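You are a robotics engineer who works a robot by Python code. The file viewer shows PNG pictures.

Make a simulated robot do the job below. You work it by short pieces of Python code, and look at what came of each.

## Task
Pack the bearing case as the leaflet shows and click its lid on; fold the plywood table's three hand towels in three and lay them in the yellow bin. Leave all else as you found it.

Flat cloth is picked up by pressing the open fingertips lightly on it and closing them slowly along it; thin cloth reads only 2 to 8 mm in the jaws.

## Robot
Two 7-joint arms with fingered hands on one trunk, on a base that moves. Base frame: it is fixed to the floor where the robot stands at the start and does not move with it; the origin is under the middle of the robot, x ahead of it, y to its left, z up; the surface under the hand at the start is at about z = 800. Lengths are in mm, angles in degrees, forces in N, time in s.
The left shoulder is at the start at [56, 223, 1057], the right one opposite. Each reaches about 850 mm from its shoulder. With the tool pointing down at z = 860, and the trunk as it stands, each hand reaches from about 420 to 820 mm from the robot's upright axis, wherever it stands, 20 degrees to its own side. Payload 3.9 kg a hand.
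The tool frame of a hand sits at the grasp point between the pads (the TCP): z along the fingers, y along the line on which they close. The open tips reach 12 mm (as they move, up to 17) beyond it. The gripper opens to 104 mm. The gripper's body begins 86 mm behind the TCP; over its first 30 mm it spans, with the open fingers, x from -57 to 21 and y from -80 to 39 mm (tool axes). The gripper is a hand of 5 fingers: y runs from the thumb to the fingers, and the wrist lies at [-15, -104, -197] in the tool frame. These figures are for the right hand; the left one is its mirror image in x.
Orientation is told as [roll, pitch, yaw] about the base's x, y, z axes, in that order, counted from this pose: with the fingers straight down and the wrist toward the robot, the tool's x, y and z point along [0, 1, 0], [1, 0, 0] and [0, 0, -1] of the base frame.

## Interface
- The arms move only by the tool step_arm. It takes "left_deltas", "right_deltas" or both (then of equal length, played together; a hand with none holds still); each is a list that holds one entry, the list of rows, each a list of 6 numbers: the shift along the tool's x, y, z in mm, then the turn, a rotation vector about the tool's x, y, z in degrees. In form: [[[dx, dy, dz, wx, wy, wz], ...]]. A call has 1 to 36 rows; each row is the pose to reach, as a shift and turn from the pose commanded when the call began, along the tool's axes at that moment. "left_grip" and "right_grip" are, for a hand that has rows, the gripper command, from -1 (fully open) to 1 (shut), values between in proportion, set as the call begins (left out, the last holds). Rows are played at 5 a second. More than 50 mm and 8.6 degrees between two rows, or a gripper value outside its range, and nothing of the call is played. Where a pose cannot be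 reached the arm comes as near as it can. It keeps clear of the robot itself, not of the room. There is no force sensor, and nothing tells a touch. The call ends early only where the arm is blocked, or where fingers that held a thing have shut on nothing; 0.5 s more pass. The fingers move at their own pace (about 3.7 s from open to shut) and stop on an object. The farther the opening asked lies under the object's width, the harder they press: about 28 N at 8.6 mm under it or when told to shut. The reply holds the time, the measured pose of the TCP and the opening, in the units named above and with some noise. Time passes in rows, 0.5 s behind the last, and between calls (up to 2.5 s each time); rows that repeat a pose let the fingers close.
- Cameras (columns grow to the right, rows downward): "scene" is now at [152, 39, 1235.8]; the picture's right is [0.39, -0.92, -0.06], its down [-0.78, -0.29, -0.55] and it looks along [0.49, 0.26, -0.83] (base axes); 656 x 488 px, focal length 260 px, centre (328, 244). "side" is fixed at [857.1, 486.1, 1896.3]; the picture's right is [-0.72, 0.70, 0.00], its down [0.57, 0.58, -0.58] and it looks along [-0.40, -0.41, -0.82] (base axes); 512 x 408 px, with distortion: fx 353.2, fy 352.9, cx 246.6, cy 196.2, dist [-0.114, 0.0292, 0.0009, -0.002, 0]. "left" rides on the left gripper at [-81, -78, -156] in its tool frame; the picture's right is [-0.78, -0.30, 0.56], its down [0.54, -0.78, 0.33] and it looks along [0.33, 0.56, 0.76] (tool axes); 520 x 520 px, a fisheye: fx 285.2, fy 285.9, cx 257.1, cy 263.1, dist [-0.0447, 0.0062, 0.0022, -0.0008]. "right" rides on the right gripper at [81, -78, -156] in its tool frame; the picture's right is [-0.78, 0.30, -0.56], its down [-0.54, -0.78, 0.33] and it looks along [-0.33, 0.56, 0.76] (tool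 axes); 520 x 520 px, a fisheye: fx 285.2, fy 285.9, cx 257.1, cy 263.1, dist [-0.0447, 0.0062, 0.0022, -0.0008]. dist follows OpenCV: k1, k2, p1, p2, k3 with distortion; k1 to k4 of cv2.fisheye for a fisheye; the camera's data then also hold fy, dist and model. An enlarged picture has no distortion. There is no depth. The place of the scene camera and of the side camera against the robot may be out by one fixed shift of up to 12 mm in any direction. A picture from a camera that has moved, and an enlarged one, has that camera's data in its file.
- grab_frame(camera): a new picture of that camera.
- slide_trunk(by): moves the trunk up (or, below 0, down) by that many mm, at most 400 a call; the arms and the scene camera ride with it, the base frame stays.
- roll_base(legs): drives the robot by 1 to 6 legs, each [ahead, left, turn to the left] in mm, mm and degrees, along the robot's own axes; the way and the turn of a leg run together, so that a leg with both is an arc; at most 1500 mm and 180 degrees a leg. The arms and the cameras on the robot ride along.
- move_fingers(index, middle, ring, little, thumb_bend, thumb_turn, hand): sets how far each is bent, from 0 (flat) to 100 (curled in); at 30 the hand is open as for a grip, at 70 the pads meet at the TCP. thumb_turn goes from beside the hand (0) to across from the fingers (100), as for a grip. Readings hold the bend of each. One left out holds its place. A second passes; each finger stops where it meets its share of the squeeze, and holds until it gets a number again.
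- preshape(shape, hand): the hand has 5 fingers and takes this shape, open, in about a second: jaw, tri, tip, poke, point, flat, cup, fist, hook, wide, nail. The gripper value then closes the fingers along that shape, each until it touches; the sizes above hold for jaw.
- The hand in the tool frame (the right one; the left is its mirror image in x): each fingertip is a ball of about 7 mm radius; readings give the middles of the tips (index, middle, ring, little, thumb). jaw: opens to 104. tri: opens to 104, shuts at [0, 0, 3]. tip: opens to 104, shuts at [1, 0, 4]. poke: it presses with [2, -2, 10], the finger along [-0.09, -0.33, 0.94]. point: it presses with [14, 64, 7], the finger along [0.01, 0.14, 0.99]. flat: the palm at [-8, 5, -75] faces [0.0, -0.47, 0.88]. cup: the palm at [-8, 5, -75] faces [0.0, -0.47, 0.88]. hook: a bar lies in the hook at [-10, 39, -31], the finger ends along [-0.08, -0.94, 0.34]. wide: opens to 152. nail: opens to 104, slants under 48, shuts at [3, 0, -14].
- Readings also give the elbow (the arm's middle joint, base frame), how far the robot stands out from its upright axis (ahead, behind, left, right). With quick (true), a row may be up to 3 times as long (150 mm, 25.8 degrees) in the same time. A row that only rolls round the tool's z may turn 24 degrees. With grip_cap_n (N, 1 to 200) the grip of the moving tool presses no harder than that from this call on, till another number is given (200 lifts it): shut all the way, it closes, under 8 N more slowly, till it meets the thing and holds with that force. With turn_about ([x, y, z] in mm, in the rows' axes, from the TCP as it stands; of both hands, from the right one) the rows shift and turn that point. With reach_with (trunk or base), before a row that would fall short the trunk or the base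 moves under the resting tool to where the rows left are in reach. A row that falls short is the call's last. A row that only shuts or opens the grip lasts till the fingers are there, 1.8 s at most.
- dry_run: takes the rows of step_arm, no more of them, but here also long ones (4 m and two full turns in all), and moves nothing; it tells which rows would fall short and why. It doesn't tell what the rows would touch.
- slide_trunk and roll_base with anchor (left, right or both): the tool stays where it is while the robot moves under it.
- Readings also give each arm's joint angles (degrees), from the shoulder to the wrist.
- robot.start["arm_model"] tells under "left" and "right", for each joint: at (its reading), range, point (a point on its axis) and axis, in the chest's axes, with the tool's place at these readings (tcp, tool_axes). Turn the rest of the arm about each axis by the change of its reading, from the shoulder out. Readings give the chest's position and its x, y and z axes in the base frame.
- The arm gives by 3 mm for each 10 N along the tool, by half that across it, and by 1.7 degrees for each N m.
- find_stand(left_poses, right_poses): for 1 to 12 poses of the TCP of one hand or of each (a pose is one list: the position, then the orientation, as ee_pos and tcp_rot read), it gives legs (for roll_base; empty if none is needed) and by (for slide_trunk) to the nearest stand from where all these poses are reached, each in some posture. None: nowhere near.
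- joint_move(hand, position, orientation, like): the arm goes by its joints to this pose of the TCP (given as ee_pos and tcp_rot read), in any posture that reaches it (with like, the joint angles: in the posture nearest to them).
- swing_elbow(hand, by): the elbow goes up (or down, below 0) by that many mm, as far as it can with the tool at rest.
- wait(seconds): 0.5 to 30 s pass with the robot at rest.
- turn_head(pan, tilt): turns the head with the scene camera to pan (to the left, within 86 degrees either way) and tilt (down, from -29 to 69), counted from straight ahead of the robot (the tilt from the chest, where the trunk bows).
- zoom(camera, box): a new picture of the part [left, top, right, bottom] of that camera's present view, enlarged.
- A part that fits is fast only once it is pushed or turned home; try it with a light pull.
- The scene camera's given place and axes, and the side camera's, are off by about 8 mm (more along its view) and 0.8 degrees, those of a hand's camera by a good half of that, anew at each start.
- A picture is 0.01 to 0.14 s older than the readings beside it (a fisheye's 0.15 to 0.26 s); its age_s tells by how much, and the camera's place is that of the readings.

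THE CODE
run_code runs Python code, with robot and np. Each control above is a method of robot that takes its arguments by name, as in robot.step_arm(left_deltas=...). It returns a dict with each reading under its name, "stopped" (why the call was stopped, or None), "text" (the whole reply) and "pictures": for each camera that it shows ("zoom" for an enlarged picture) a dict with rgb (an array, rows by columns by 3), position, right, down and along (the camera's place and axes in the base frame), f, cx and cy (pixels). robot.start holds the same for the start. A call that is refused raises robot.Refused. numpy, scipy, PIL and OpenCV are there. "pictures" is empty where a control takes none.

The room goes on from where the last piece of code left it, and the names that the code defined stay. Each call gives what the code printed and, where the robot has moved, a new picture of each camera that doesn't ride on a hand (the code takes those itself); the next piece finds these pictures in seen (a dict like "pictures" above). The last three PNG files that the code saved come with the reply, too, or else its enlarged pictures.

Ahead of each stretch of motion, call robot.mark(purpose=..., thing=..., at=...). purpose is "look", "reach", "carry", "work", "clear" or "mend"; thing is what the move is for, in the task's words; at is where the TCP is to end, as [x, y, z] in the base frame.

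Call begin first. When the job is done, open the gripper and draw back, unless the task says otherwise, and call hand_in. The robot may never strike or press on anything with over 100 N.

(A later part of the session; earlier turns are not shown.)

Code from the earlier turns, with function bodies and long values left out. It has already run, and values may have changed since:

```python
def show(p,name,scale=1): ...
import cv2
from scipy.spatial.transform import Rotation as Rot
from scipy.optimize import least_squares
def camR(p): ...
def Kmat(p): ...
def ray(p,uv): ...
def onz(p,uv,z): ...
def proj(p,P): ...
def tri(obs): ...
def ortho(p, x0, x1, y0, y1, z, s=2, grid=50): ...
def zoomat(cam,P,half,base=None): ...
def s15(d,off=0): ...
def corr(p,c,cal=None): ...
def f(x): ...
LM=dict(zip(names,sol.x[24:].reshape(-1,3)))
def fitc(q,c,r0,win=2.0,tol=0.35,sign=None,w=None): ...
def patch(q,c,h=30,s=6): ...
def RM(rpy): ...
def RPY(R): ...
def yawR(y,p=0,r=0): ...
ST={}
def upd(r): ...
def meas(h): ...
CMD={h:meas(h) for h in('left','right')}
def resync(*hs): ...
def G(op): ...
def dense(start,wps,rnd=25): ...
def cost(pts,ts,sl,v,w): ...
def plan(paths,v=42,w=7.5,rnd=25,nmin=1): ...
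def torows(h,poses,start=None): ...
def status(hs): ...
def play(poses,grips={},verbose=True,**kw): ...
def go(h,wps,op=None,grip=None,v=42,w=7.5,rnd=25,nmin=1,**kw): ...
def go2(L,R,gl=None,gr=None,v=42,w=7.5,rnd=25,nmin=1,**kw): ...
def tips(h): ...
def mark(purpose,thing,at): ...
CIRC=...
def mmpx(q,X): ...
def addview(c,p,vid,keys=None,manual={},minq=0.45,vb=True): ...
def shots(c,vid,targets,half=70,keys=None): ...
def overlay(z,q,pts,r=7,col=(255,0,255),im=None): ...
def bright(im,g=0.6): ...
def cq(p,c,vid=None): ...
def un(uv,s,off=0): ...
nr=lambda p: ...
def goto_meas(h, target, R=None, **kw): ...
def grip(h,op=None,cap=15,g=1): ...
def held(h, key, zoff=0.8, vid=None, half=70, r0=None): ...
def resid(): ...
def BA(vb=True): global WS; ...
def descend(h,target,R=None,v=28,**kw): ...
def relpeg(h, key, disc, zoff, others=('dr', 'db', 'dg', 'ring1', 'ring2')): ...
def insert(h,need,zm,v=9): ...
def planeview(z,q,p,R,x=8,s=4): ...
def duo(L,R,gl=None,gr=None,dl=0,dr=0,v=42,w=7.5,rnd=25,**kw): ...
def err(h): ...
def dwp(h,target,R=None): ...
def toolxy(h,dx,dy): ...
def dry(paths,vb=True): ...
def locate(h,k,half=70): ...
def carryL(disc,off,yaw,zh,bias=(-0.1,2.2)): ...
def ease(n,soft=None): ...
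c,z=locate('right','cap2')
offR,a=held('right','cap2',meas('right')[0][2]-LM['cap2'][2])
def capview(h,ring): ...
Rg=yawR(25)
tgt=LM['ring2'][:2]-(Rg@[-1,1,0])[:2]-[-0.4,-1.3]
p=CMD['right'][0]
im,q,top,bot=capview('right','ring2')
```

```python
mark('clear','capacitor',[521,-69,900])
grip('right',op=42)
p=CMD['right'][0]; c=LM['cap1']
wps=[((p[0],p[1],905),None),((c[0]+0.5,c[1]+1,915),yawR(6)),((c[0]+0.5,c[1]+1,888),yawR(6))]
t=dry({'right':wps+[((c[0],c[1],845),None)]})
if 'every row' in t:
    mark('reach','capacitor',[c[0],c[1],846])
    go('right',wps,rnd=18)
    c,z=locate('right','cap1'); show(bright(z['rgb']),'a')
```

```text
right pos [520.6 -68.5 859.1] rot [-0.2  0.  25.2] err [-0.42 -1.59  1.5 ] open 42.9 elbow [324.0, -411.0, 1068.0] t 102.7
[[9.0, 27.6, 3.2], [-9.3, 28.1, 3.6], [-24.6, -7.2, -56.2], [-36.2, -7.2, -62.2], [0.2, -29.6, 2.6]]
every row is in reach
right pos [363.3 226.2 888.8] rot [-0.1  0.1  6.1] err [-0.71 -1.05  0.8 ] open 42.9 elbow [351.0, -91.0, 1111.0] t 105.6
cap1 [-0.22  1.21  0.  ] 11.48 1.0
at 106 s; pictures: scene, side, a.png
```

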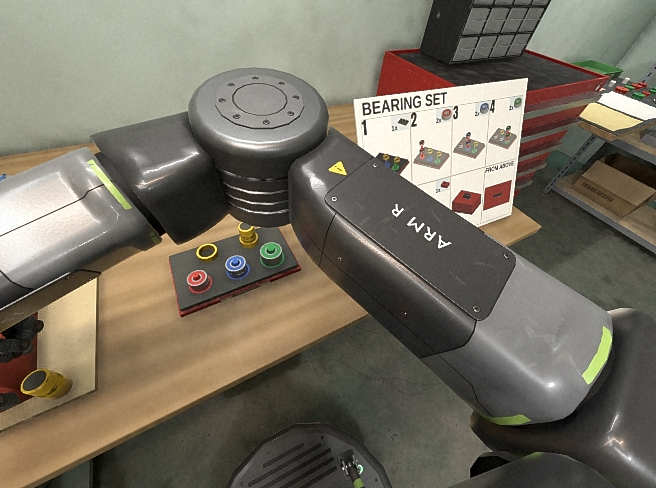

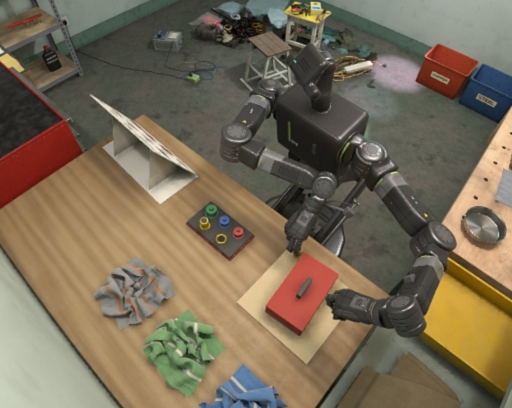

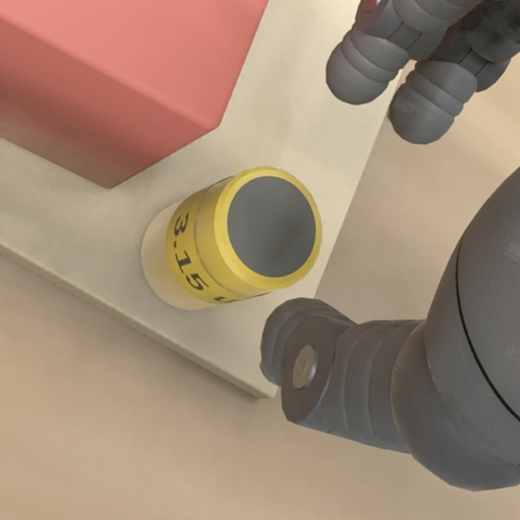

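```python
descend('right',np.r_[c[:2]-toolxy('right',-0.6,0.2),846],v=24)
grip('right',op=15,cap=11)
offR,a=held('right','cap1',meas('right')[0][2]-LM['cap1'][2]); show(bright(a['rgb']),'b')
if 19<ST['right_opening']<28 and abs(offR[0])<4:
    Rg=yawR(25); tgt=LM['ring1'][:2]+[0.7,0.2]-(Rg@[offR[0],offR[1]-0.3,0])[:2]-[-0.2,-1.4]; p=CMD['right'][0]
    mark('carry','capacitor',[515.4,10.4,858.5])
    go('right',[((p[0],p[1]-3,900),None),((*tgt,902),Rg),((*tgt,876),Rg)],v=40,rnd=18)
    need,z=relpeg('right','cap1','ring1',offR[2],others=('ring1','dr','db','dg'))
    im,q,top,bot=capview('right','ring1'); show(im,'a')
```

```text
right pos [363.  227.1 846.8] rot [-0.1  0.1  6.1] err [-0.74 -1.98  1.6 ] open 42.9 elbow [354.0, -89.0, 1073.0] t 106.6
right pos [362.7 227.8 846.4] rot [-0.1  0.1  6.1] err [-1.04 -1.28  1.2 ] open 24.1 elbow [354.0, -88.0, 1073.0] t 107.9
[[8.4, 16.3, 3.4], [-8.7, 19.0, 3.3], [-25.0, -6.6, -62.2], [-36.1, -8.2, -67.7], [1.0, -19.5, 2.6]]
held at fixed z [-0.92  0.85 -9.08] r 11.49 q 1.0 | by size [-0.98  0.9  -8.97]
right pos [514.9  11.4 876.8] rot [ 0.   0.3 24.9] err [-0.39 -1.68  0.8 ] open 22.2 elbow [360.0, -343.0, 1077.0] t 110.8
  ring1 [0.63 0.13] r 18.13 q 0.58
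  dr [0.36 0.19] r 19.24 q 0.77
  db [ 0.19 -0.02] r 20.61 q 0.69
  dg [ 0.36 -0.32] r 23.14 q 0.61
  held fixed [-0.7   0.19 -9.08] r 11.4 q 1.0 size [-1.43  0.9  -7.76]
  shift needed [-0.06  0.3 ]  (fixed [0.42 0.12] size [-0.53  0.49] )
top [515.38  10.93 885.87] tool [-0.63  0.19 -9.07] (np.float64(11.384276238221801), np.float64(1.0))
at 111 s; pictures: scene, side, b.png, a.png
```

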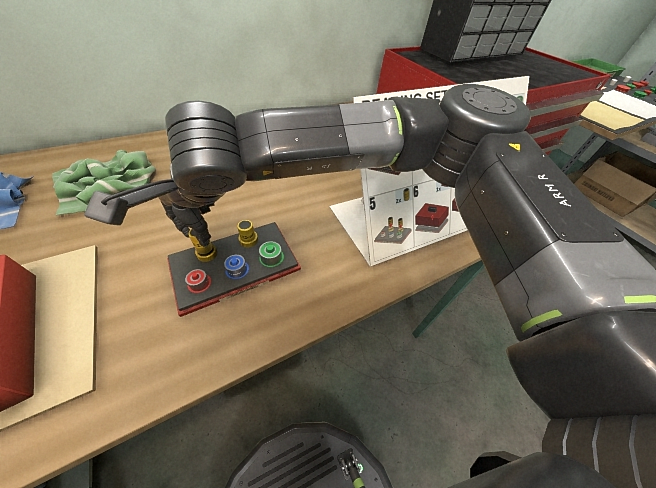

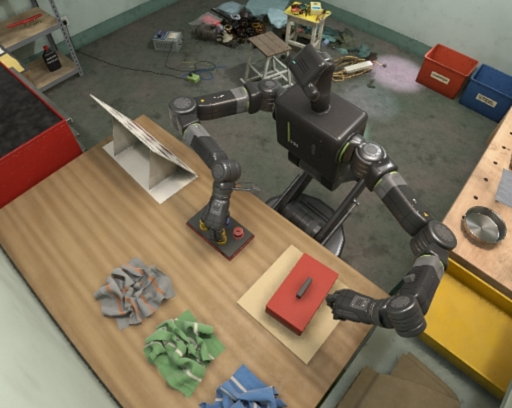

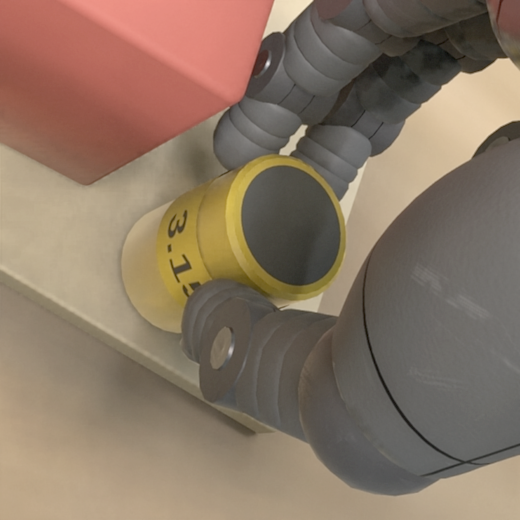

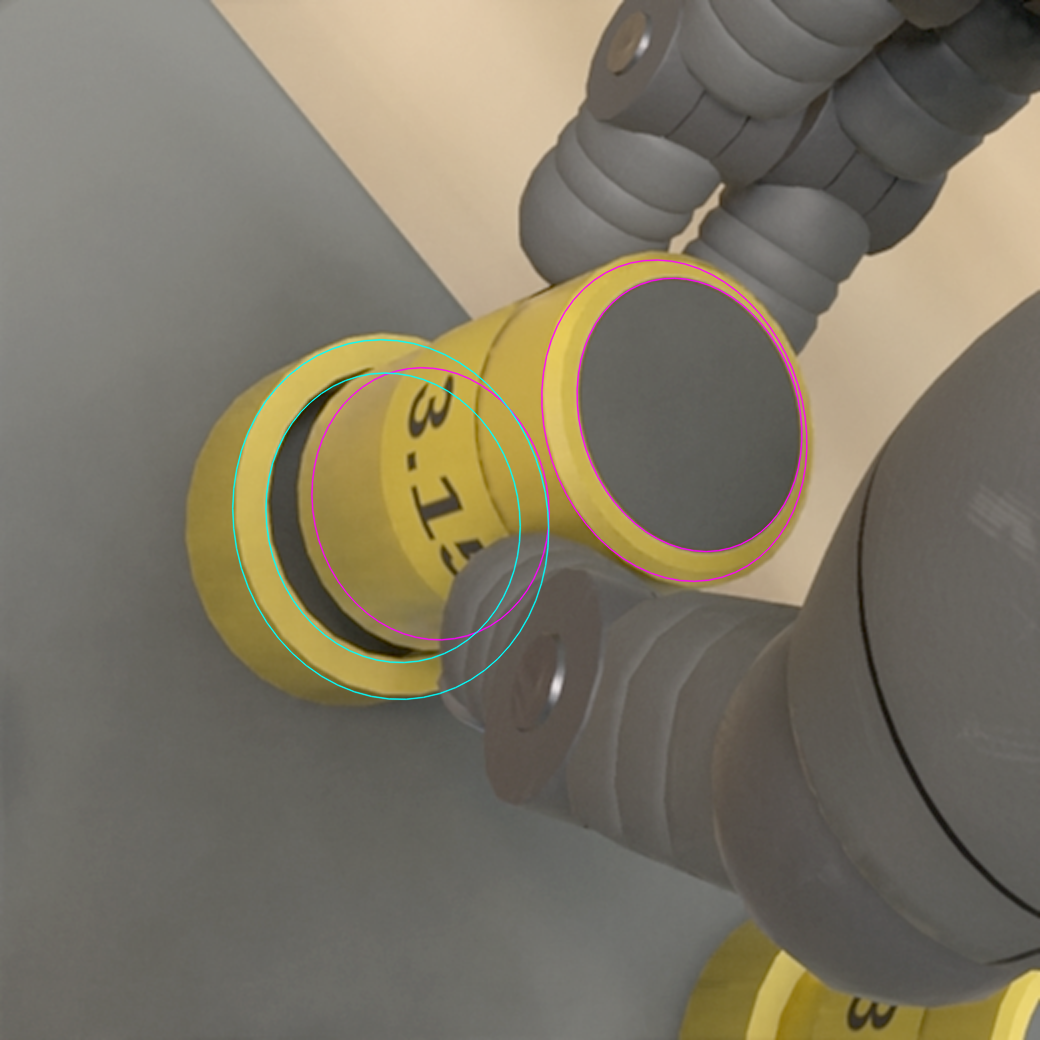

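```python
insert('right',[0.9,0.2],859.0,v=6)
im,q,top,bot=capview('right','ring1'); show(im,'a',0.6)
zl=zoomat('left',(465,335,870),130); zs_=zoomat('side',(465,335,870),75); zr=zoomat('right',(465,335,870),70)
show(np.hstack([ortho(cq(zl,'left'),330,600,230,440,870,3,50),ortho(cq(zs_,'side'),330,600,230,440,870,3,50)]),'b')
show(np.hstack([bright(zl['rgb']),bright(zr['rgb'])]),'c',1.5)
```

```text
right pos [515.4  11.5 859.2] rot [ 0.   0.3 24.8] err [-0.79 -1.78  1.  ] open 22.2 elbow [361.0, -343.0, 1068.0] t 112.2
top [515.67  10.77 868.27] tool [-0.78 -0.11 -9.07] (np.float64(11.384360140116398), np.float64(1.0))
at 112 s; pictures: scene, side, a.png, b.png, c.png
```

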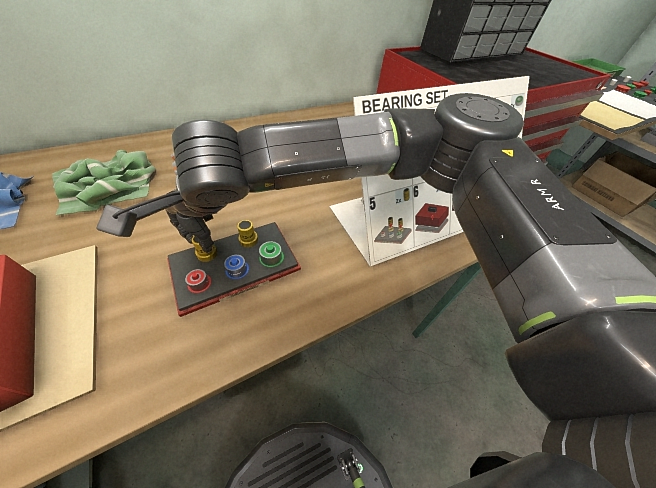

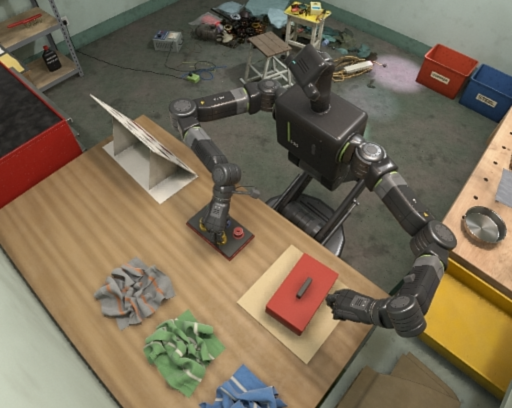

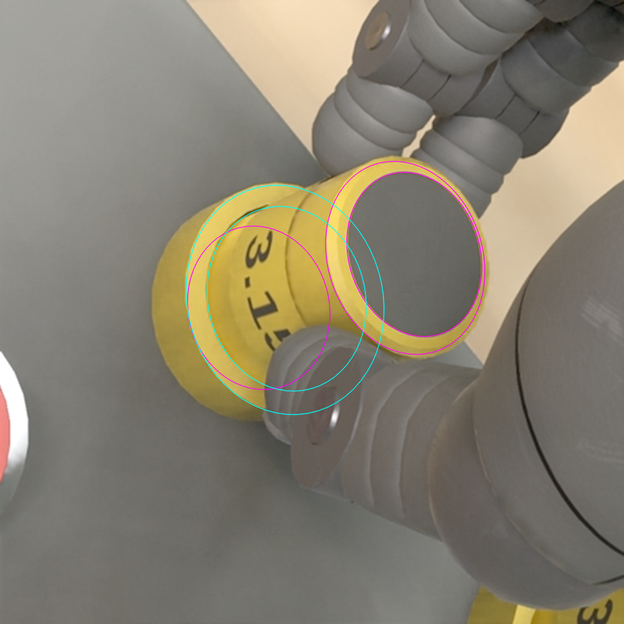

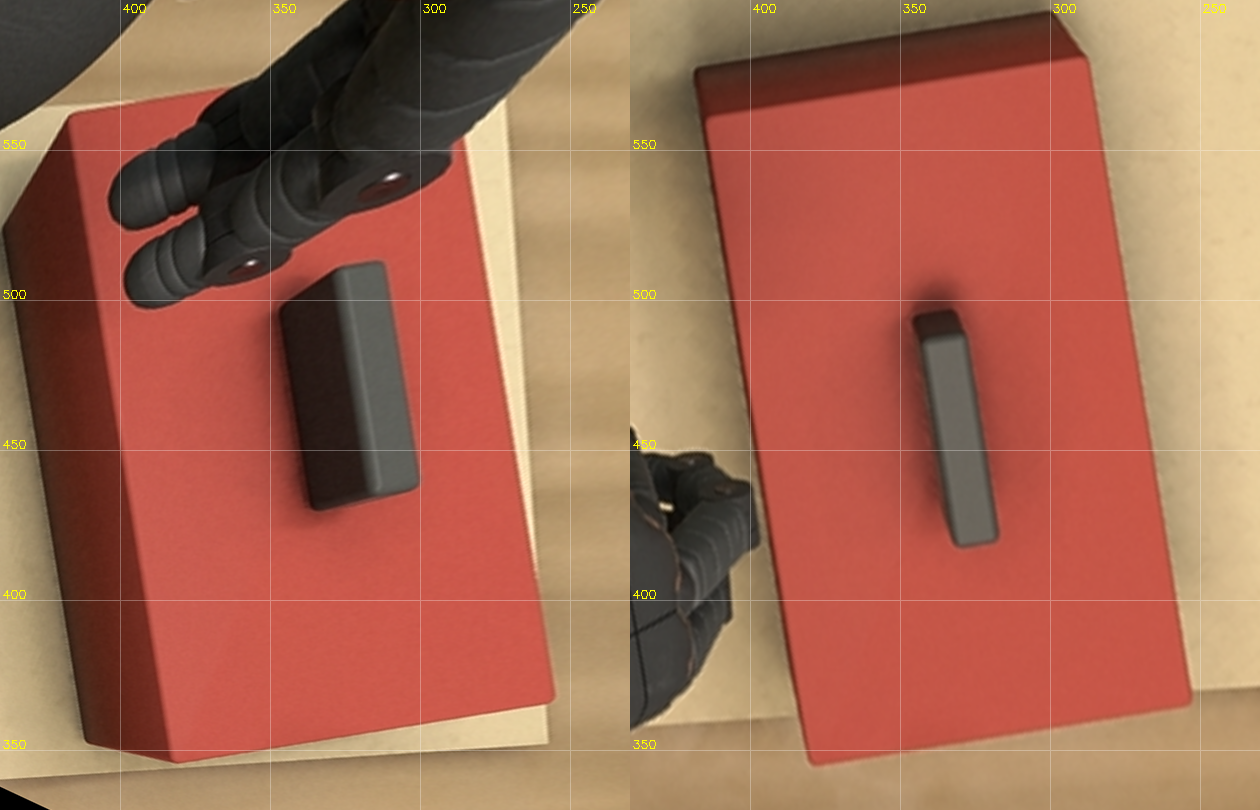

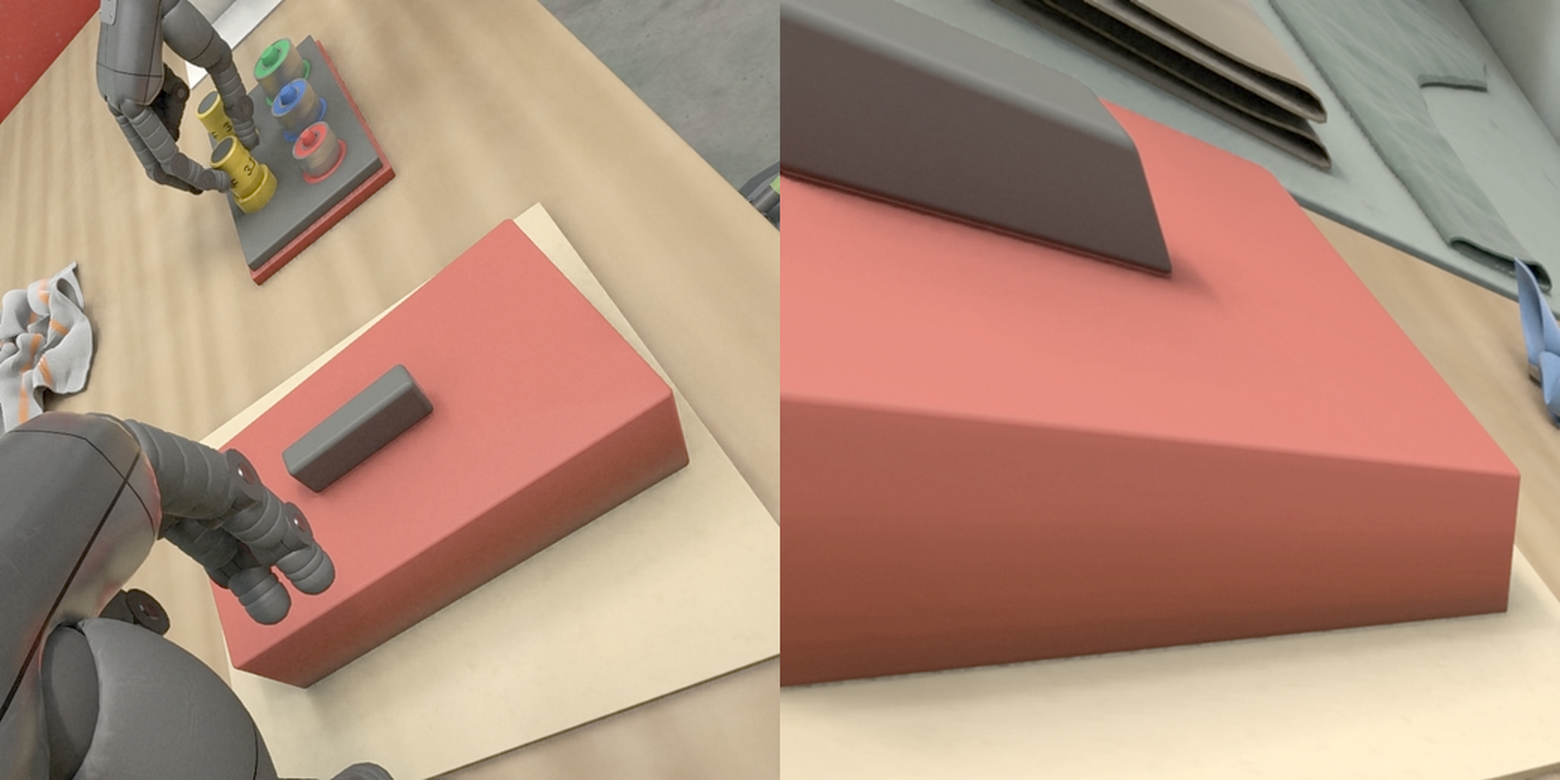

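```python
mark('clear','capacitor',[380,-260,960])
grip('right',op=42)
LC=np.mean([LM[k] for k in('lNL','lNR','lFL','lFR')],0); ax=(LM['lFL']+LM['lFR']-LM['lNL']-LM['lNR']); LA=np.degrees(np.arctan2(ax[1],ax[0])); print(LC,LA)
pr=CMD['right'][0]; Rg=yawR(LA-90)
mark('reach','lid',[LC[0],LC[1],883])
duo([((LC[0],LC[1]+1,935),Rg),((LC[0],LC[1]+1,915),Rg)],[((pr[0],pr[1],915),None),((380,-260,960),yawR(20))],gl=G(38),rnd=22)
s_=zoomat('scene',(485,-30,825),85); sC=s_; show(s_,'a',1.4)
zl=zoomat('left',(465,335,870),150); zs_=zoomat('side',(488,-31,820),60); zr=zoomat('right',(488,-31,820),85); zl2=zoomat('left',(488,-31,820),60)
show(np.hstack([ortho(cq(zl,'left'),330,600,230,440,870.3,3,50),ortho(cq(zl,'left'),330,600,230,440,894,3,50)]),'b')
show(np.hstack([bright(zl['rgb']),bright(zr['rgb'])]),'c',1.5)
```

```text
right pos [515.3  11.6 859.3] rot [ 0.   0.3 24.8] err [-0.89 -1.68  1.1 ] open 41.4 elbow [361.0, -343.0, 1068.0] t 113.9
[[10.1, 27.3, 3.9], [-9.4, 28.2, 4.7], [-25.2, -8.3, -55.7], [-36.4, -7.0, -63.0], [-0.5, -29.5, 2.9]]
[464.57 334.34 870.58] 9.416369599494534
left pos [464.1 333.7 916.4] rot [  0.1  -0.1 -80.5] err [-0.47 -1.64  1.4 ] open 38.1 elbow [178.0, 527.0, 1048.0] t 117.3
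right pos [ 380.2 -261.1  960.8] rot [ 0.  -0.1 20.1] err [ 0.2 -1.1  0.8] open 41.4 elbow [113.0, -546.0, 1074.0] t 117.3
at 117 s; pictures: scene, side, a.png, b.png, c.png
```

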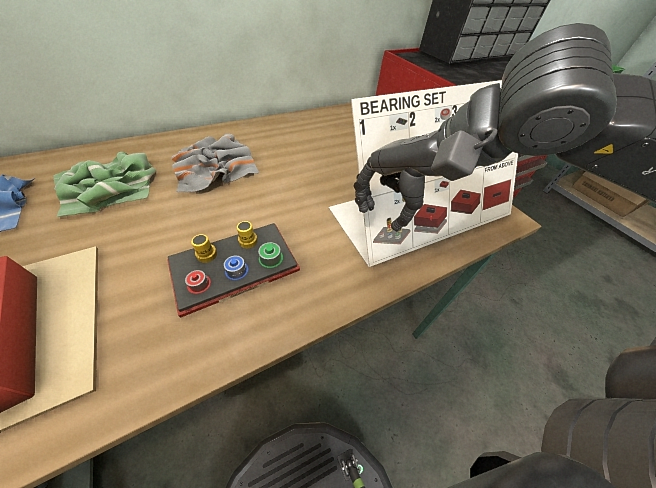

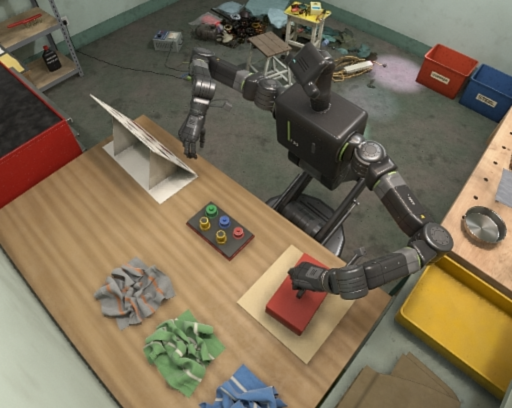

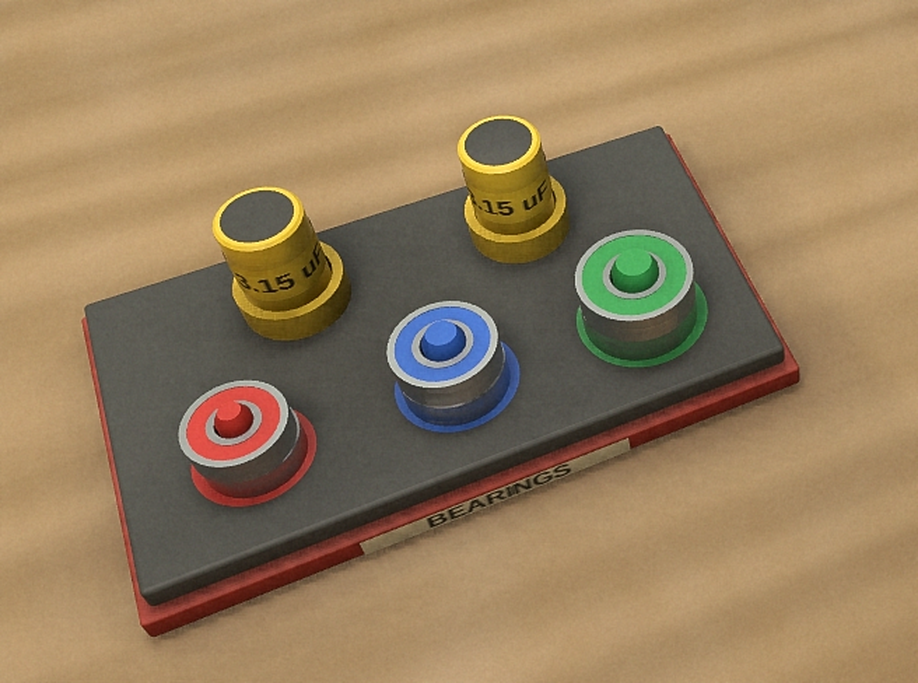

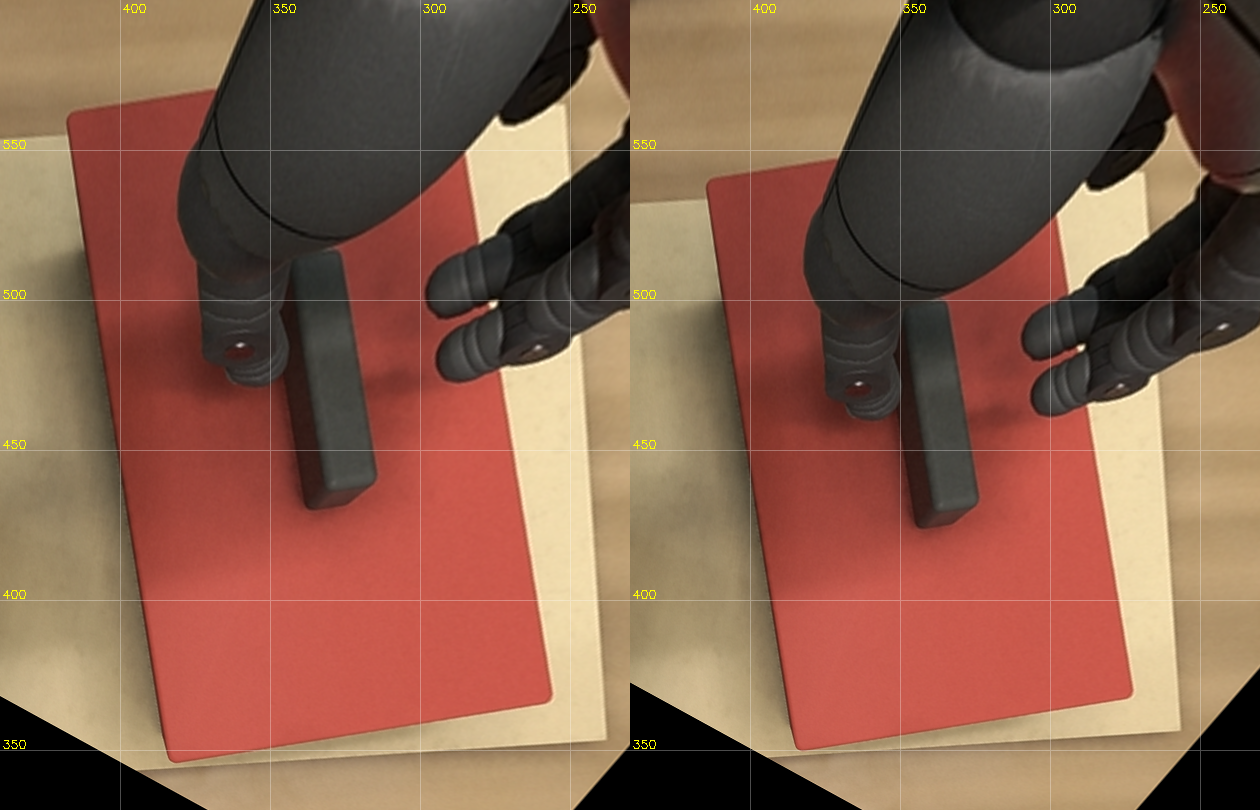

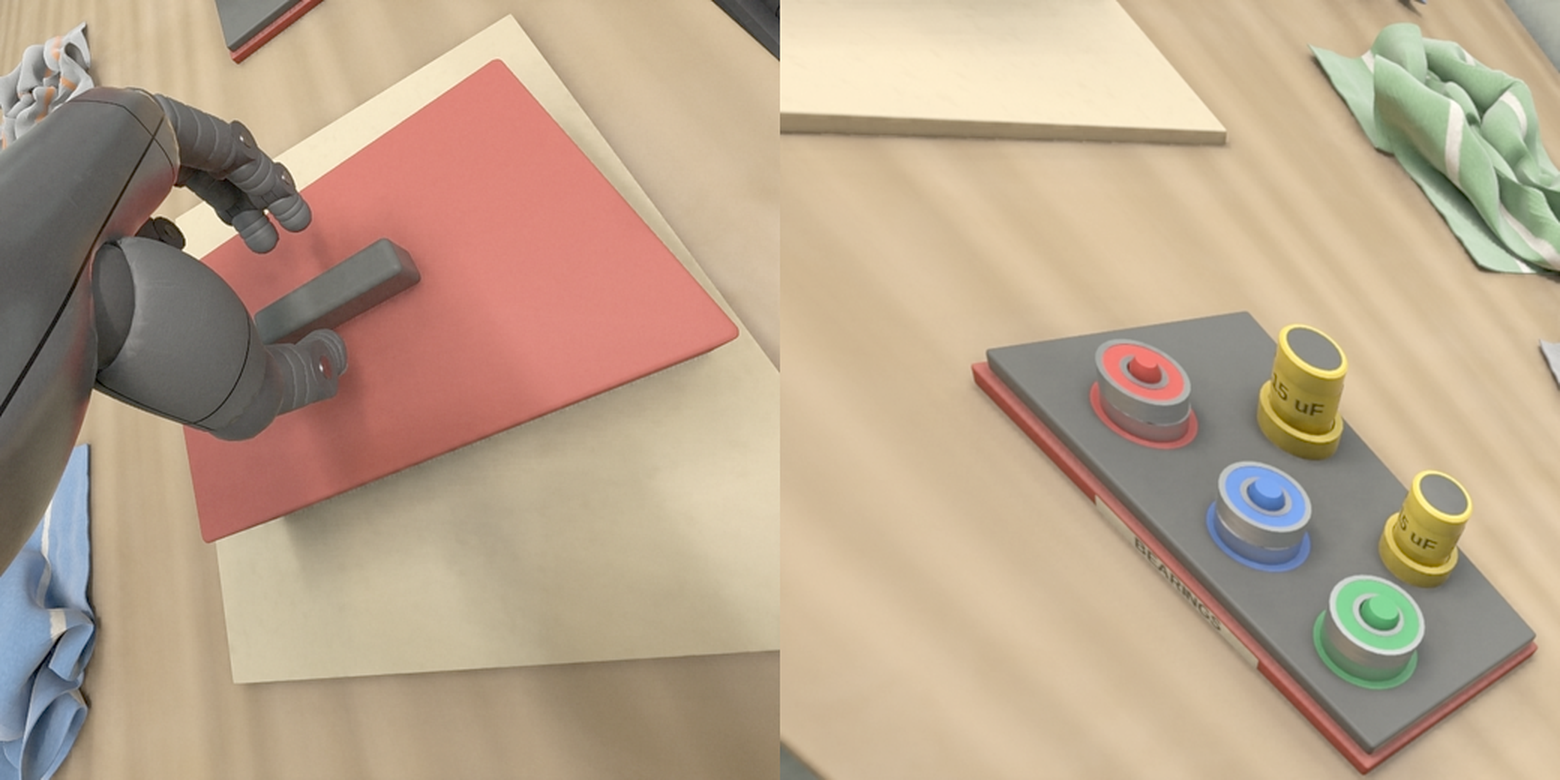

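```python
def shiftof(z,c,keys=('dr','db','dg')):
    q=cq(z,c); ds=[]
    for k in keys:
        o=fitc(q,LM[k],CIRC[k][0],3,w=CIRC[k][1]); o=o and fitc(q,o[0],o[1],1,w=CIRC[k][1]); 
        if o: print(c,k,o[0]-LM[k],o[1:])
qs=cq(sC,'scene'); qr=cq(zr,'right')
prs={'rbNL':((152,636),(976,384)),'rbNR':((799,382),(1364,773)),'rtNL':((141,623),(972,366)),'rtNR':((800,368),(1364,759)),'gNL':((143,592),(986,350)),'gNR':((783,352),(1372,735)),'gFL':((85,306),(1249,311)),'gFR':((662,127),(1534,635))}
for k,(a_,b_) in prs.items(): print(k,*tri([(qs,un(a_,1.4)),(qr,un(b_,1.5,780))]))
print({k:LM[k] for k in('gNL','gNR','gFL','gFR')})
def edgepts(q,A,B,win=5,n=24,w=None,trim=0.06):
    s=np.linspace(trim,1-trim,n)[:,None]; P=A+(B-A)*s; uv=proj(q,P); t=proj(q,P+(B-A)*0.01)-uv; t/=np.linalg.norm(t,axis=1,keepdims=True); nrm=np.c_[-t[:,1],t[:,0]]
    o=np.arange(-win,win+.01,0.25); g=(uv[:,None]+o[None,:,None]*nrm[:,None]).astype(np.float32); H,W=q['rgb'].shape[:2]
    ok=((g[...,0]>1)&(g[...,0]<W-2)&(g[...,1]>1)&(g[...,1]<H-2)).all(1)
    im=cv2.remap(cv2.GaussianBlur(q['rgb'].astype(np.float32),(0,0),0.8),g[...,0],g[...,1],cv2.INTER_CUBIC)
    from scipy.ndimage import gaussian_filter1d as g1
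    d=g1(im,2,axis=1,order=1,mode='nearest'); d=np.linalg.norm(d,axis=2) if w is None else abs(d@np.array(w,float))
    i=d.argmax(1); ok&=(i>0)&(i<len(o)-1)&(d.max(1)>1.0)
    return g[np.arange(n),i][ok].astype(float)
def drawbox(q,pose,L,W,z0,z1,im=None,col=(255,0,255),sc=2):
    im=cv2.resize(bright(q['rgb'],0.75),None,fx=sc,fy=sc,interpolation=cv2.INTER_CUBIC) if im is None else im
    R=Rot.from_euler('xyz',pose[3:],degrees=True).as_matrix(); cs=[(1,1),(1,-1),(-1,-1),(-1,1)]
    E=[]
    for i in range(4):
        a,b=cs[i],cs[(i+1)%4]
        for z in(z0,z1): E.append(((a[0]*W/2,a[1]*L/2,z),(b[0]*W/2,b[1]*L/2,z)))
        E.append(((a[0]*W/2,a[1]*L/2,z0),(a[0]*W/2,a[1]*L/2,z1)))
    for A,B in E:
        P=np.array(pose[:3])+(np.array(A)+np.linspace(0,1,12)[:,None]*(np.array(B)-A))@R.T
        P=P[((P-q['position'])@q['along'])>20]
        if len(P)>1: cv2.polylines(im,[(((proj(q,P)+0.5)*sc-0.5)*16).astype(np.int32)],False,col,1,cv2.LINE_AA,4)
    return im
CC=np.mean([LM[k] for k in('gNL','gNR','gFL','gFR')],0); print(CC)
im=drawbox(qs,[CC[0],CC[1],0,0,0,3.97],220,131,805.5,813.5); im=drawbox(qs,[CC[0],CC[1],0,0,0,3.97],213,123,813.5,821.8,im,(0,255,255)); show(im,'a')
im=drawbox(qr,[CC[0],CC[1],0,0,0,3.97],220,131,805.5,813.5); im=drawbox(qr,[CC[0],CC[1],0,0,0,3.97],213,123,813.5,821.8,im,(0,255,255)); show(im,'b')
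```

```text
rbNL [413.4   72.79 804.23] [0.3, 0.3]
rbNR [ 428.32 -143.93  806.14] [0.9, 0.9]
rtNL [413.48  72.8  813.06] [0.4, 0.4]
rtNR [ 424.05 -142.63  822.43] [1.5, 1.5]
gNL [416.96  68.23 824.3 ] [0.2, 0.2]
gNR [ 429.15 -137.74  829.92] [2.8, 2.8]
gFL [537.85  77.76 822.98] [0.4, 0.4]
gFR [ 547.73 -131.57  826.45] [0.0, 0.0]
{'gNL': array([417.84,  70.23, 822.05]), 'gNR': array([ 432.79, -140.59,  822.12]), 'gFL': array([537.61,  78.62, 822.09]), 'gFR': array([ 553.51, -131.91,  822.07])}
[485.44 -30.91 822.08]
at 117 s; pictures: a.png, b.png
```

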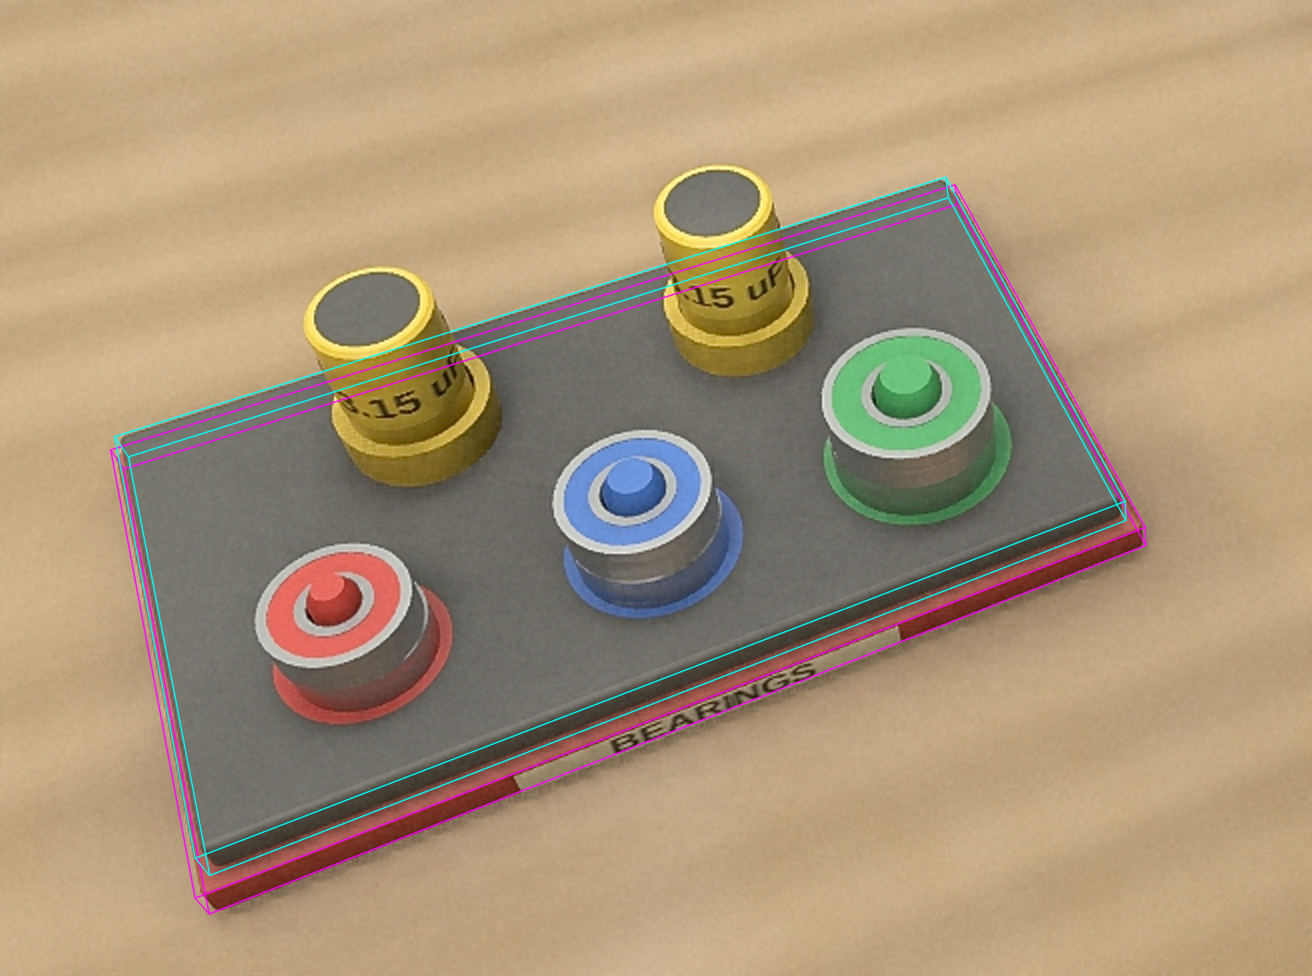

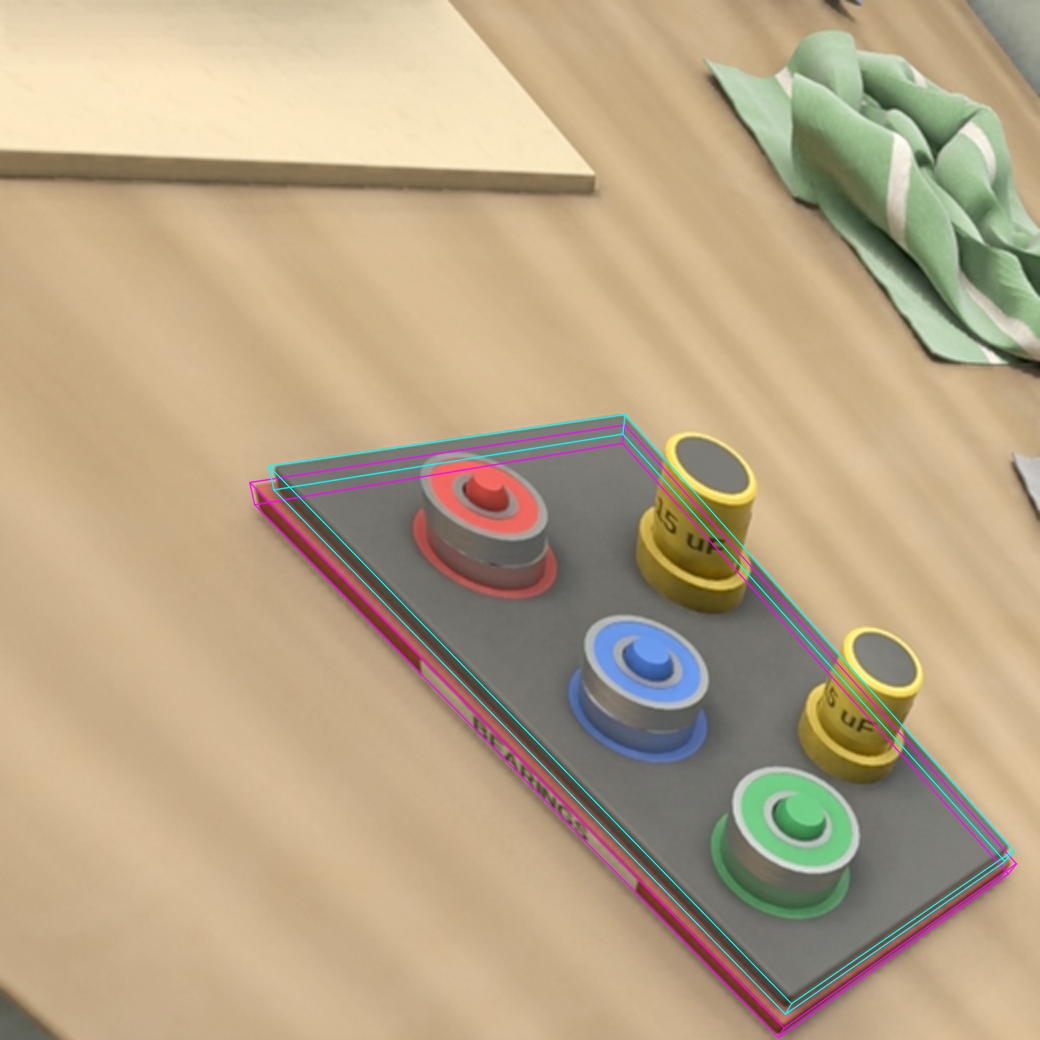

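```python
CC=np.array([485.4,-31.9]); CA=3.97
descend('left',np.r_[np.array([464.3,336.5])-toolxy('left',0.0,-1.0),882.8],v=22)
grip('left',cap=26)
zl=zoomat('left',(465,335,870),170); q=cq(zl,'left')
def lidfit(views,pose0,free=(0,1,2,3,4,5),L=219,W=130,H=61,win=6,prior=None):
    # views: list of (camera, list of edges); an edge is two corner codes like 'NLt','NRb' in the lid's frame (x across, y along)
    def cor(code): return np.array([(W/2 if code[0]=='F' else -W/2),(L/2 if code[1]=='L' else -L/2),H if code[2]=='t' else 0])
    pose=np.array(pose0,float)
    for it in range(3):
        R=Rot.from_euler('xyz',pose[3:],degrees=True).as_matrix(); data=[]
        for q,edges in views:
            for e in edges:
                A,B=cor(e[0]),cor(e[1]); s0,s1=e[2] if len(e)>2 else (0,1); A,B=A+(B-A)*s0,A+(B-A)*s1
                uv=edgepts(q,pose[:3]+R@A,pose[:3]+R@B,win=win if it==0 else 3)
                if len(uv)>3: data.append((np.array(q['position']),ray(q,uv),A,B,e))
        def f(x,det=False):
            ps=pose.copy(); ps[list(free)]=x; R=Rot.from_euler('xyz',ps[3:],degrees=True).as_matrix(); res=[]
            for o,d,A,B,e in data:
                a,b=ps[:3]+R@A,ps[:3]+R@B; n=np.cross(d,b-a); n/=np.linalg.norm(n,axis=1,keepdims=True); res.append(n@(a-o))
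            if det: return res
            return np.r_[np.concatenate(res),(ps-pose0)*0.02]
        s=least_squares(f,pose[list(free)],loss='cauchy',f_scale=0.3); pose[list(free)]=s.x
    print('lid',pose,[(d[4][:2],len(r_),round(float(np.median(r_)),2)) for d,r_ in zip(data,f(s.x,True))])
    return pose
pose0=np.array([464.3,336.5,809.3,0,0,LA-90])
show(drawbox(q,pose0,219,130,0,61),'a')
```

```text
left pos [464.6 336.2 882.8] rot [  0.1   0.  -80.4] err [-0.33 -0.95  1.4 ] open 38.1 elbow [174.0, 529.0, 1040.0] t 118.4
left pos [464.4 336.2 882.7] rot [  0.1  -0.1 -80.5] err [-0.53 -0.95  1.3 ] open 8.9 elbow [173.0, 529.0, 1040.0] t 120.4
[[-8.4, 12.2, 4.1], [10.0, 12.0, 3.3], [25.0, -7.0, -61.6], [35.8, -7.8, -66.5], [1.5, -13.1, 2.8]]
at 120 s; pictures: scene, side, a.png
```

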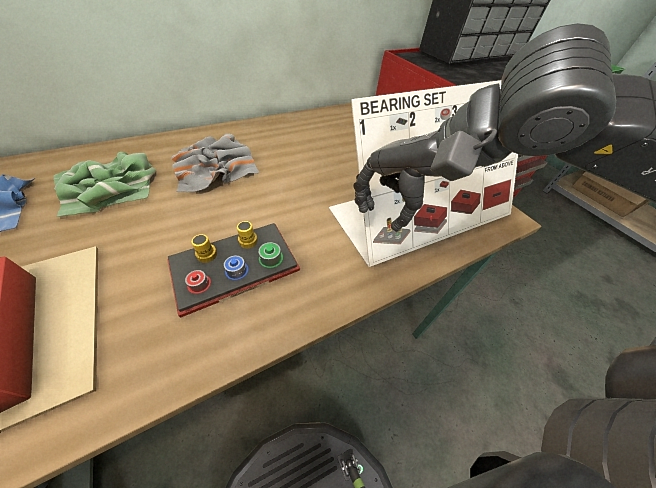

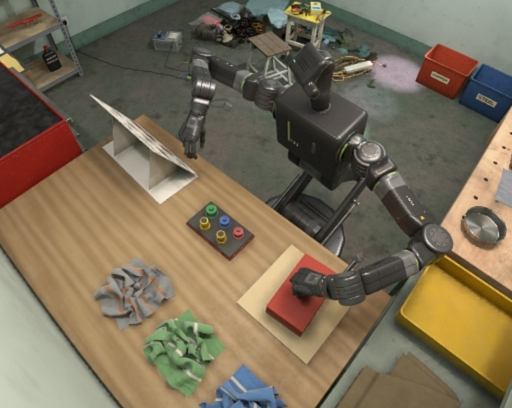

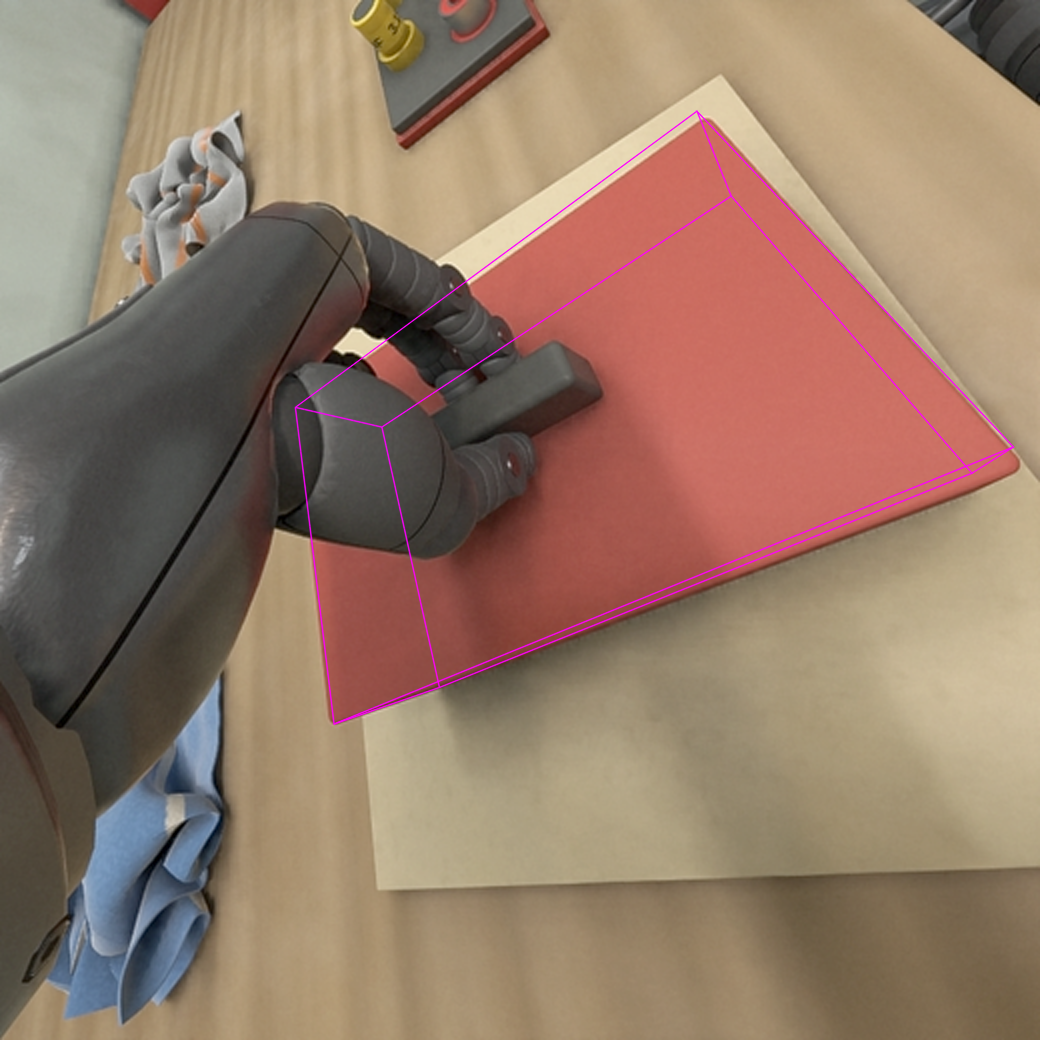

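```python
LEDG=[('FRt','FLt',(0,0.45)),('FRt','NRt'),('NRt','NLt'),('NLt','FLt',(0,0.4))]
pose=lidfit([(q,LEDG)],pose0+[0,1.5,0,0,0,-1.3],win=8)
p,R=meas('left'); Rl=Rot.from_euler('xyz',pose[3:],degrees=True).as_matrix()
lid_t=R.T@(pose[:3]-p); lid_R=R.T@Rl; print(lid_t)
def handfor(c,z,ang):
    Rw=Rot.from_euler('z',ang,degrees=True).as_matrix(); Rh=Rw@lid_R.T; return np.r_[c,z]-Rh@lid_t,Rh
ph,Rh=handfor(CC+[0,1.0],832,CA); print(ph,RPY(Rh))
Rh=yawR(RPY(Rh)[2]); p0=CMD['left'][0]
wps=[((p0[0],p0[1],955),None),((*ph[:2],955),Rh),((*ph[:2],ph[2]),Rh)]
t=dry({'left':wps+[((*ph[:2],870),Rh)]})
```

```text
lid [463.58 339.19 810.04   0.09   0.53 -81.68] [(('FRt', 'FLt'), 24, -0.01), (('FRt', 'NRt'), 24, -0.0), (('NRt', 'NLt'), 24, 0.01), (('NLt', 'FLt'), 24, 0.0)]
[-0.44 -3.21 72.66]
[487.76 -30.25 904.69] [ 0.   -0.63  5.15]
every row is in reach
at 120 s; pictures: scene, side
```

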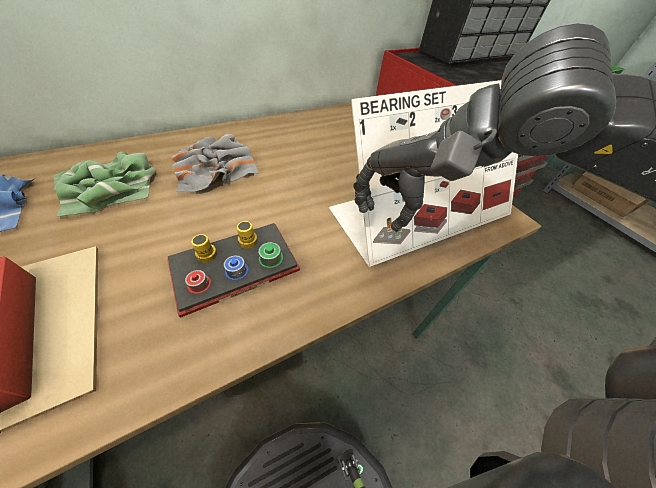

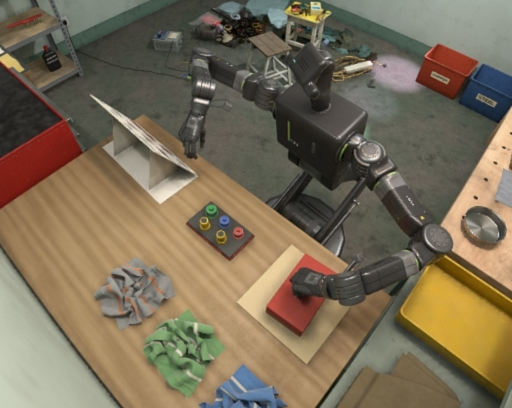

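```python
mark('carry','lid',[ph[0],ph[1],887])
wps=[((p0[0],p0[1],950),None),((470,150,962),yawR(-30)),((*(ph[:2]+[0.4,1.0]),962),Rh),((*(ph[:2]+[0.4,1.0]),ph[2]-1),Rh)]
go('left',wps,v=32,w=6.5,rnd=14)
def lidviews():
    out=[]
    for c,half in(('left',170),('scene',95),('right',105),('side',55)):
        z=zoomat(c,(CC[0],CC[1],850),half); out.append(cq(z,c))
    return out
def lidnow():
    p,R=meas('left'); return np.r_[p+R@lid_t,Rot.from_matrix(R@lid_R).as_euler('xyz',degrees=True)]
def drawboth(q,pose,sc=2):
    im=drawbox(q,pose,219,130,0,61,sc=sc); return drawbox(q,[*CC,0,0,0,CA],218,129,805,813.5,im,(0,255,255),sc=sc)
Q=lidviews(); pose=lidnow(); print(pose)
for n,q in zip('abc',Q): show(drawboth(q,pose),n)
```

```text
left pos [487.9 -31.1 904.4] rot [ 0.1 -0.1  5.1] err [-0.26 -1.85  0.71] open 9.2 elbow [376.0, 279.0, 1098.0] t 125.4
[484.86 -31.68 831.74   0.09   0.53   3.92]
at 125 s; pictures: scene, side, a.png, b.png, c.png
```

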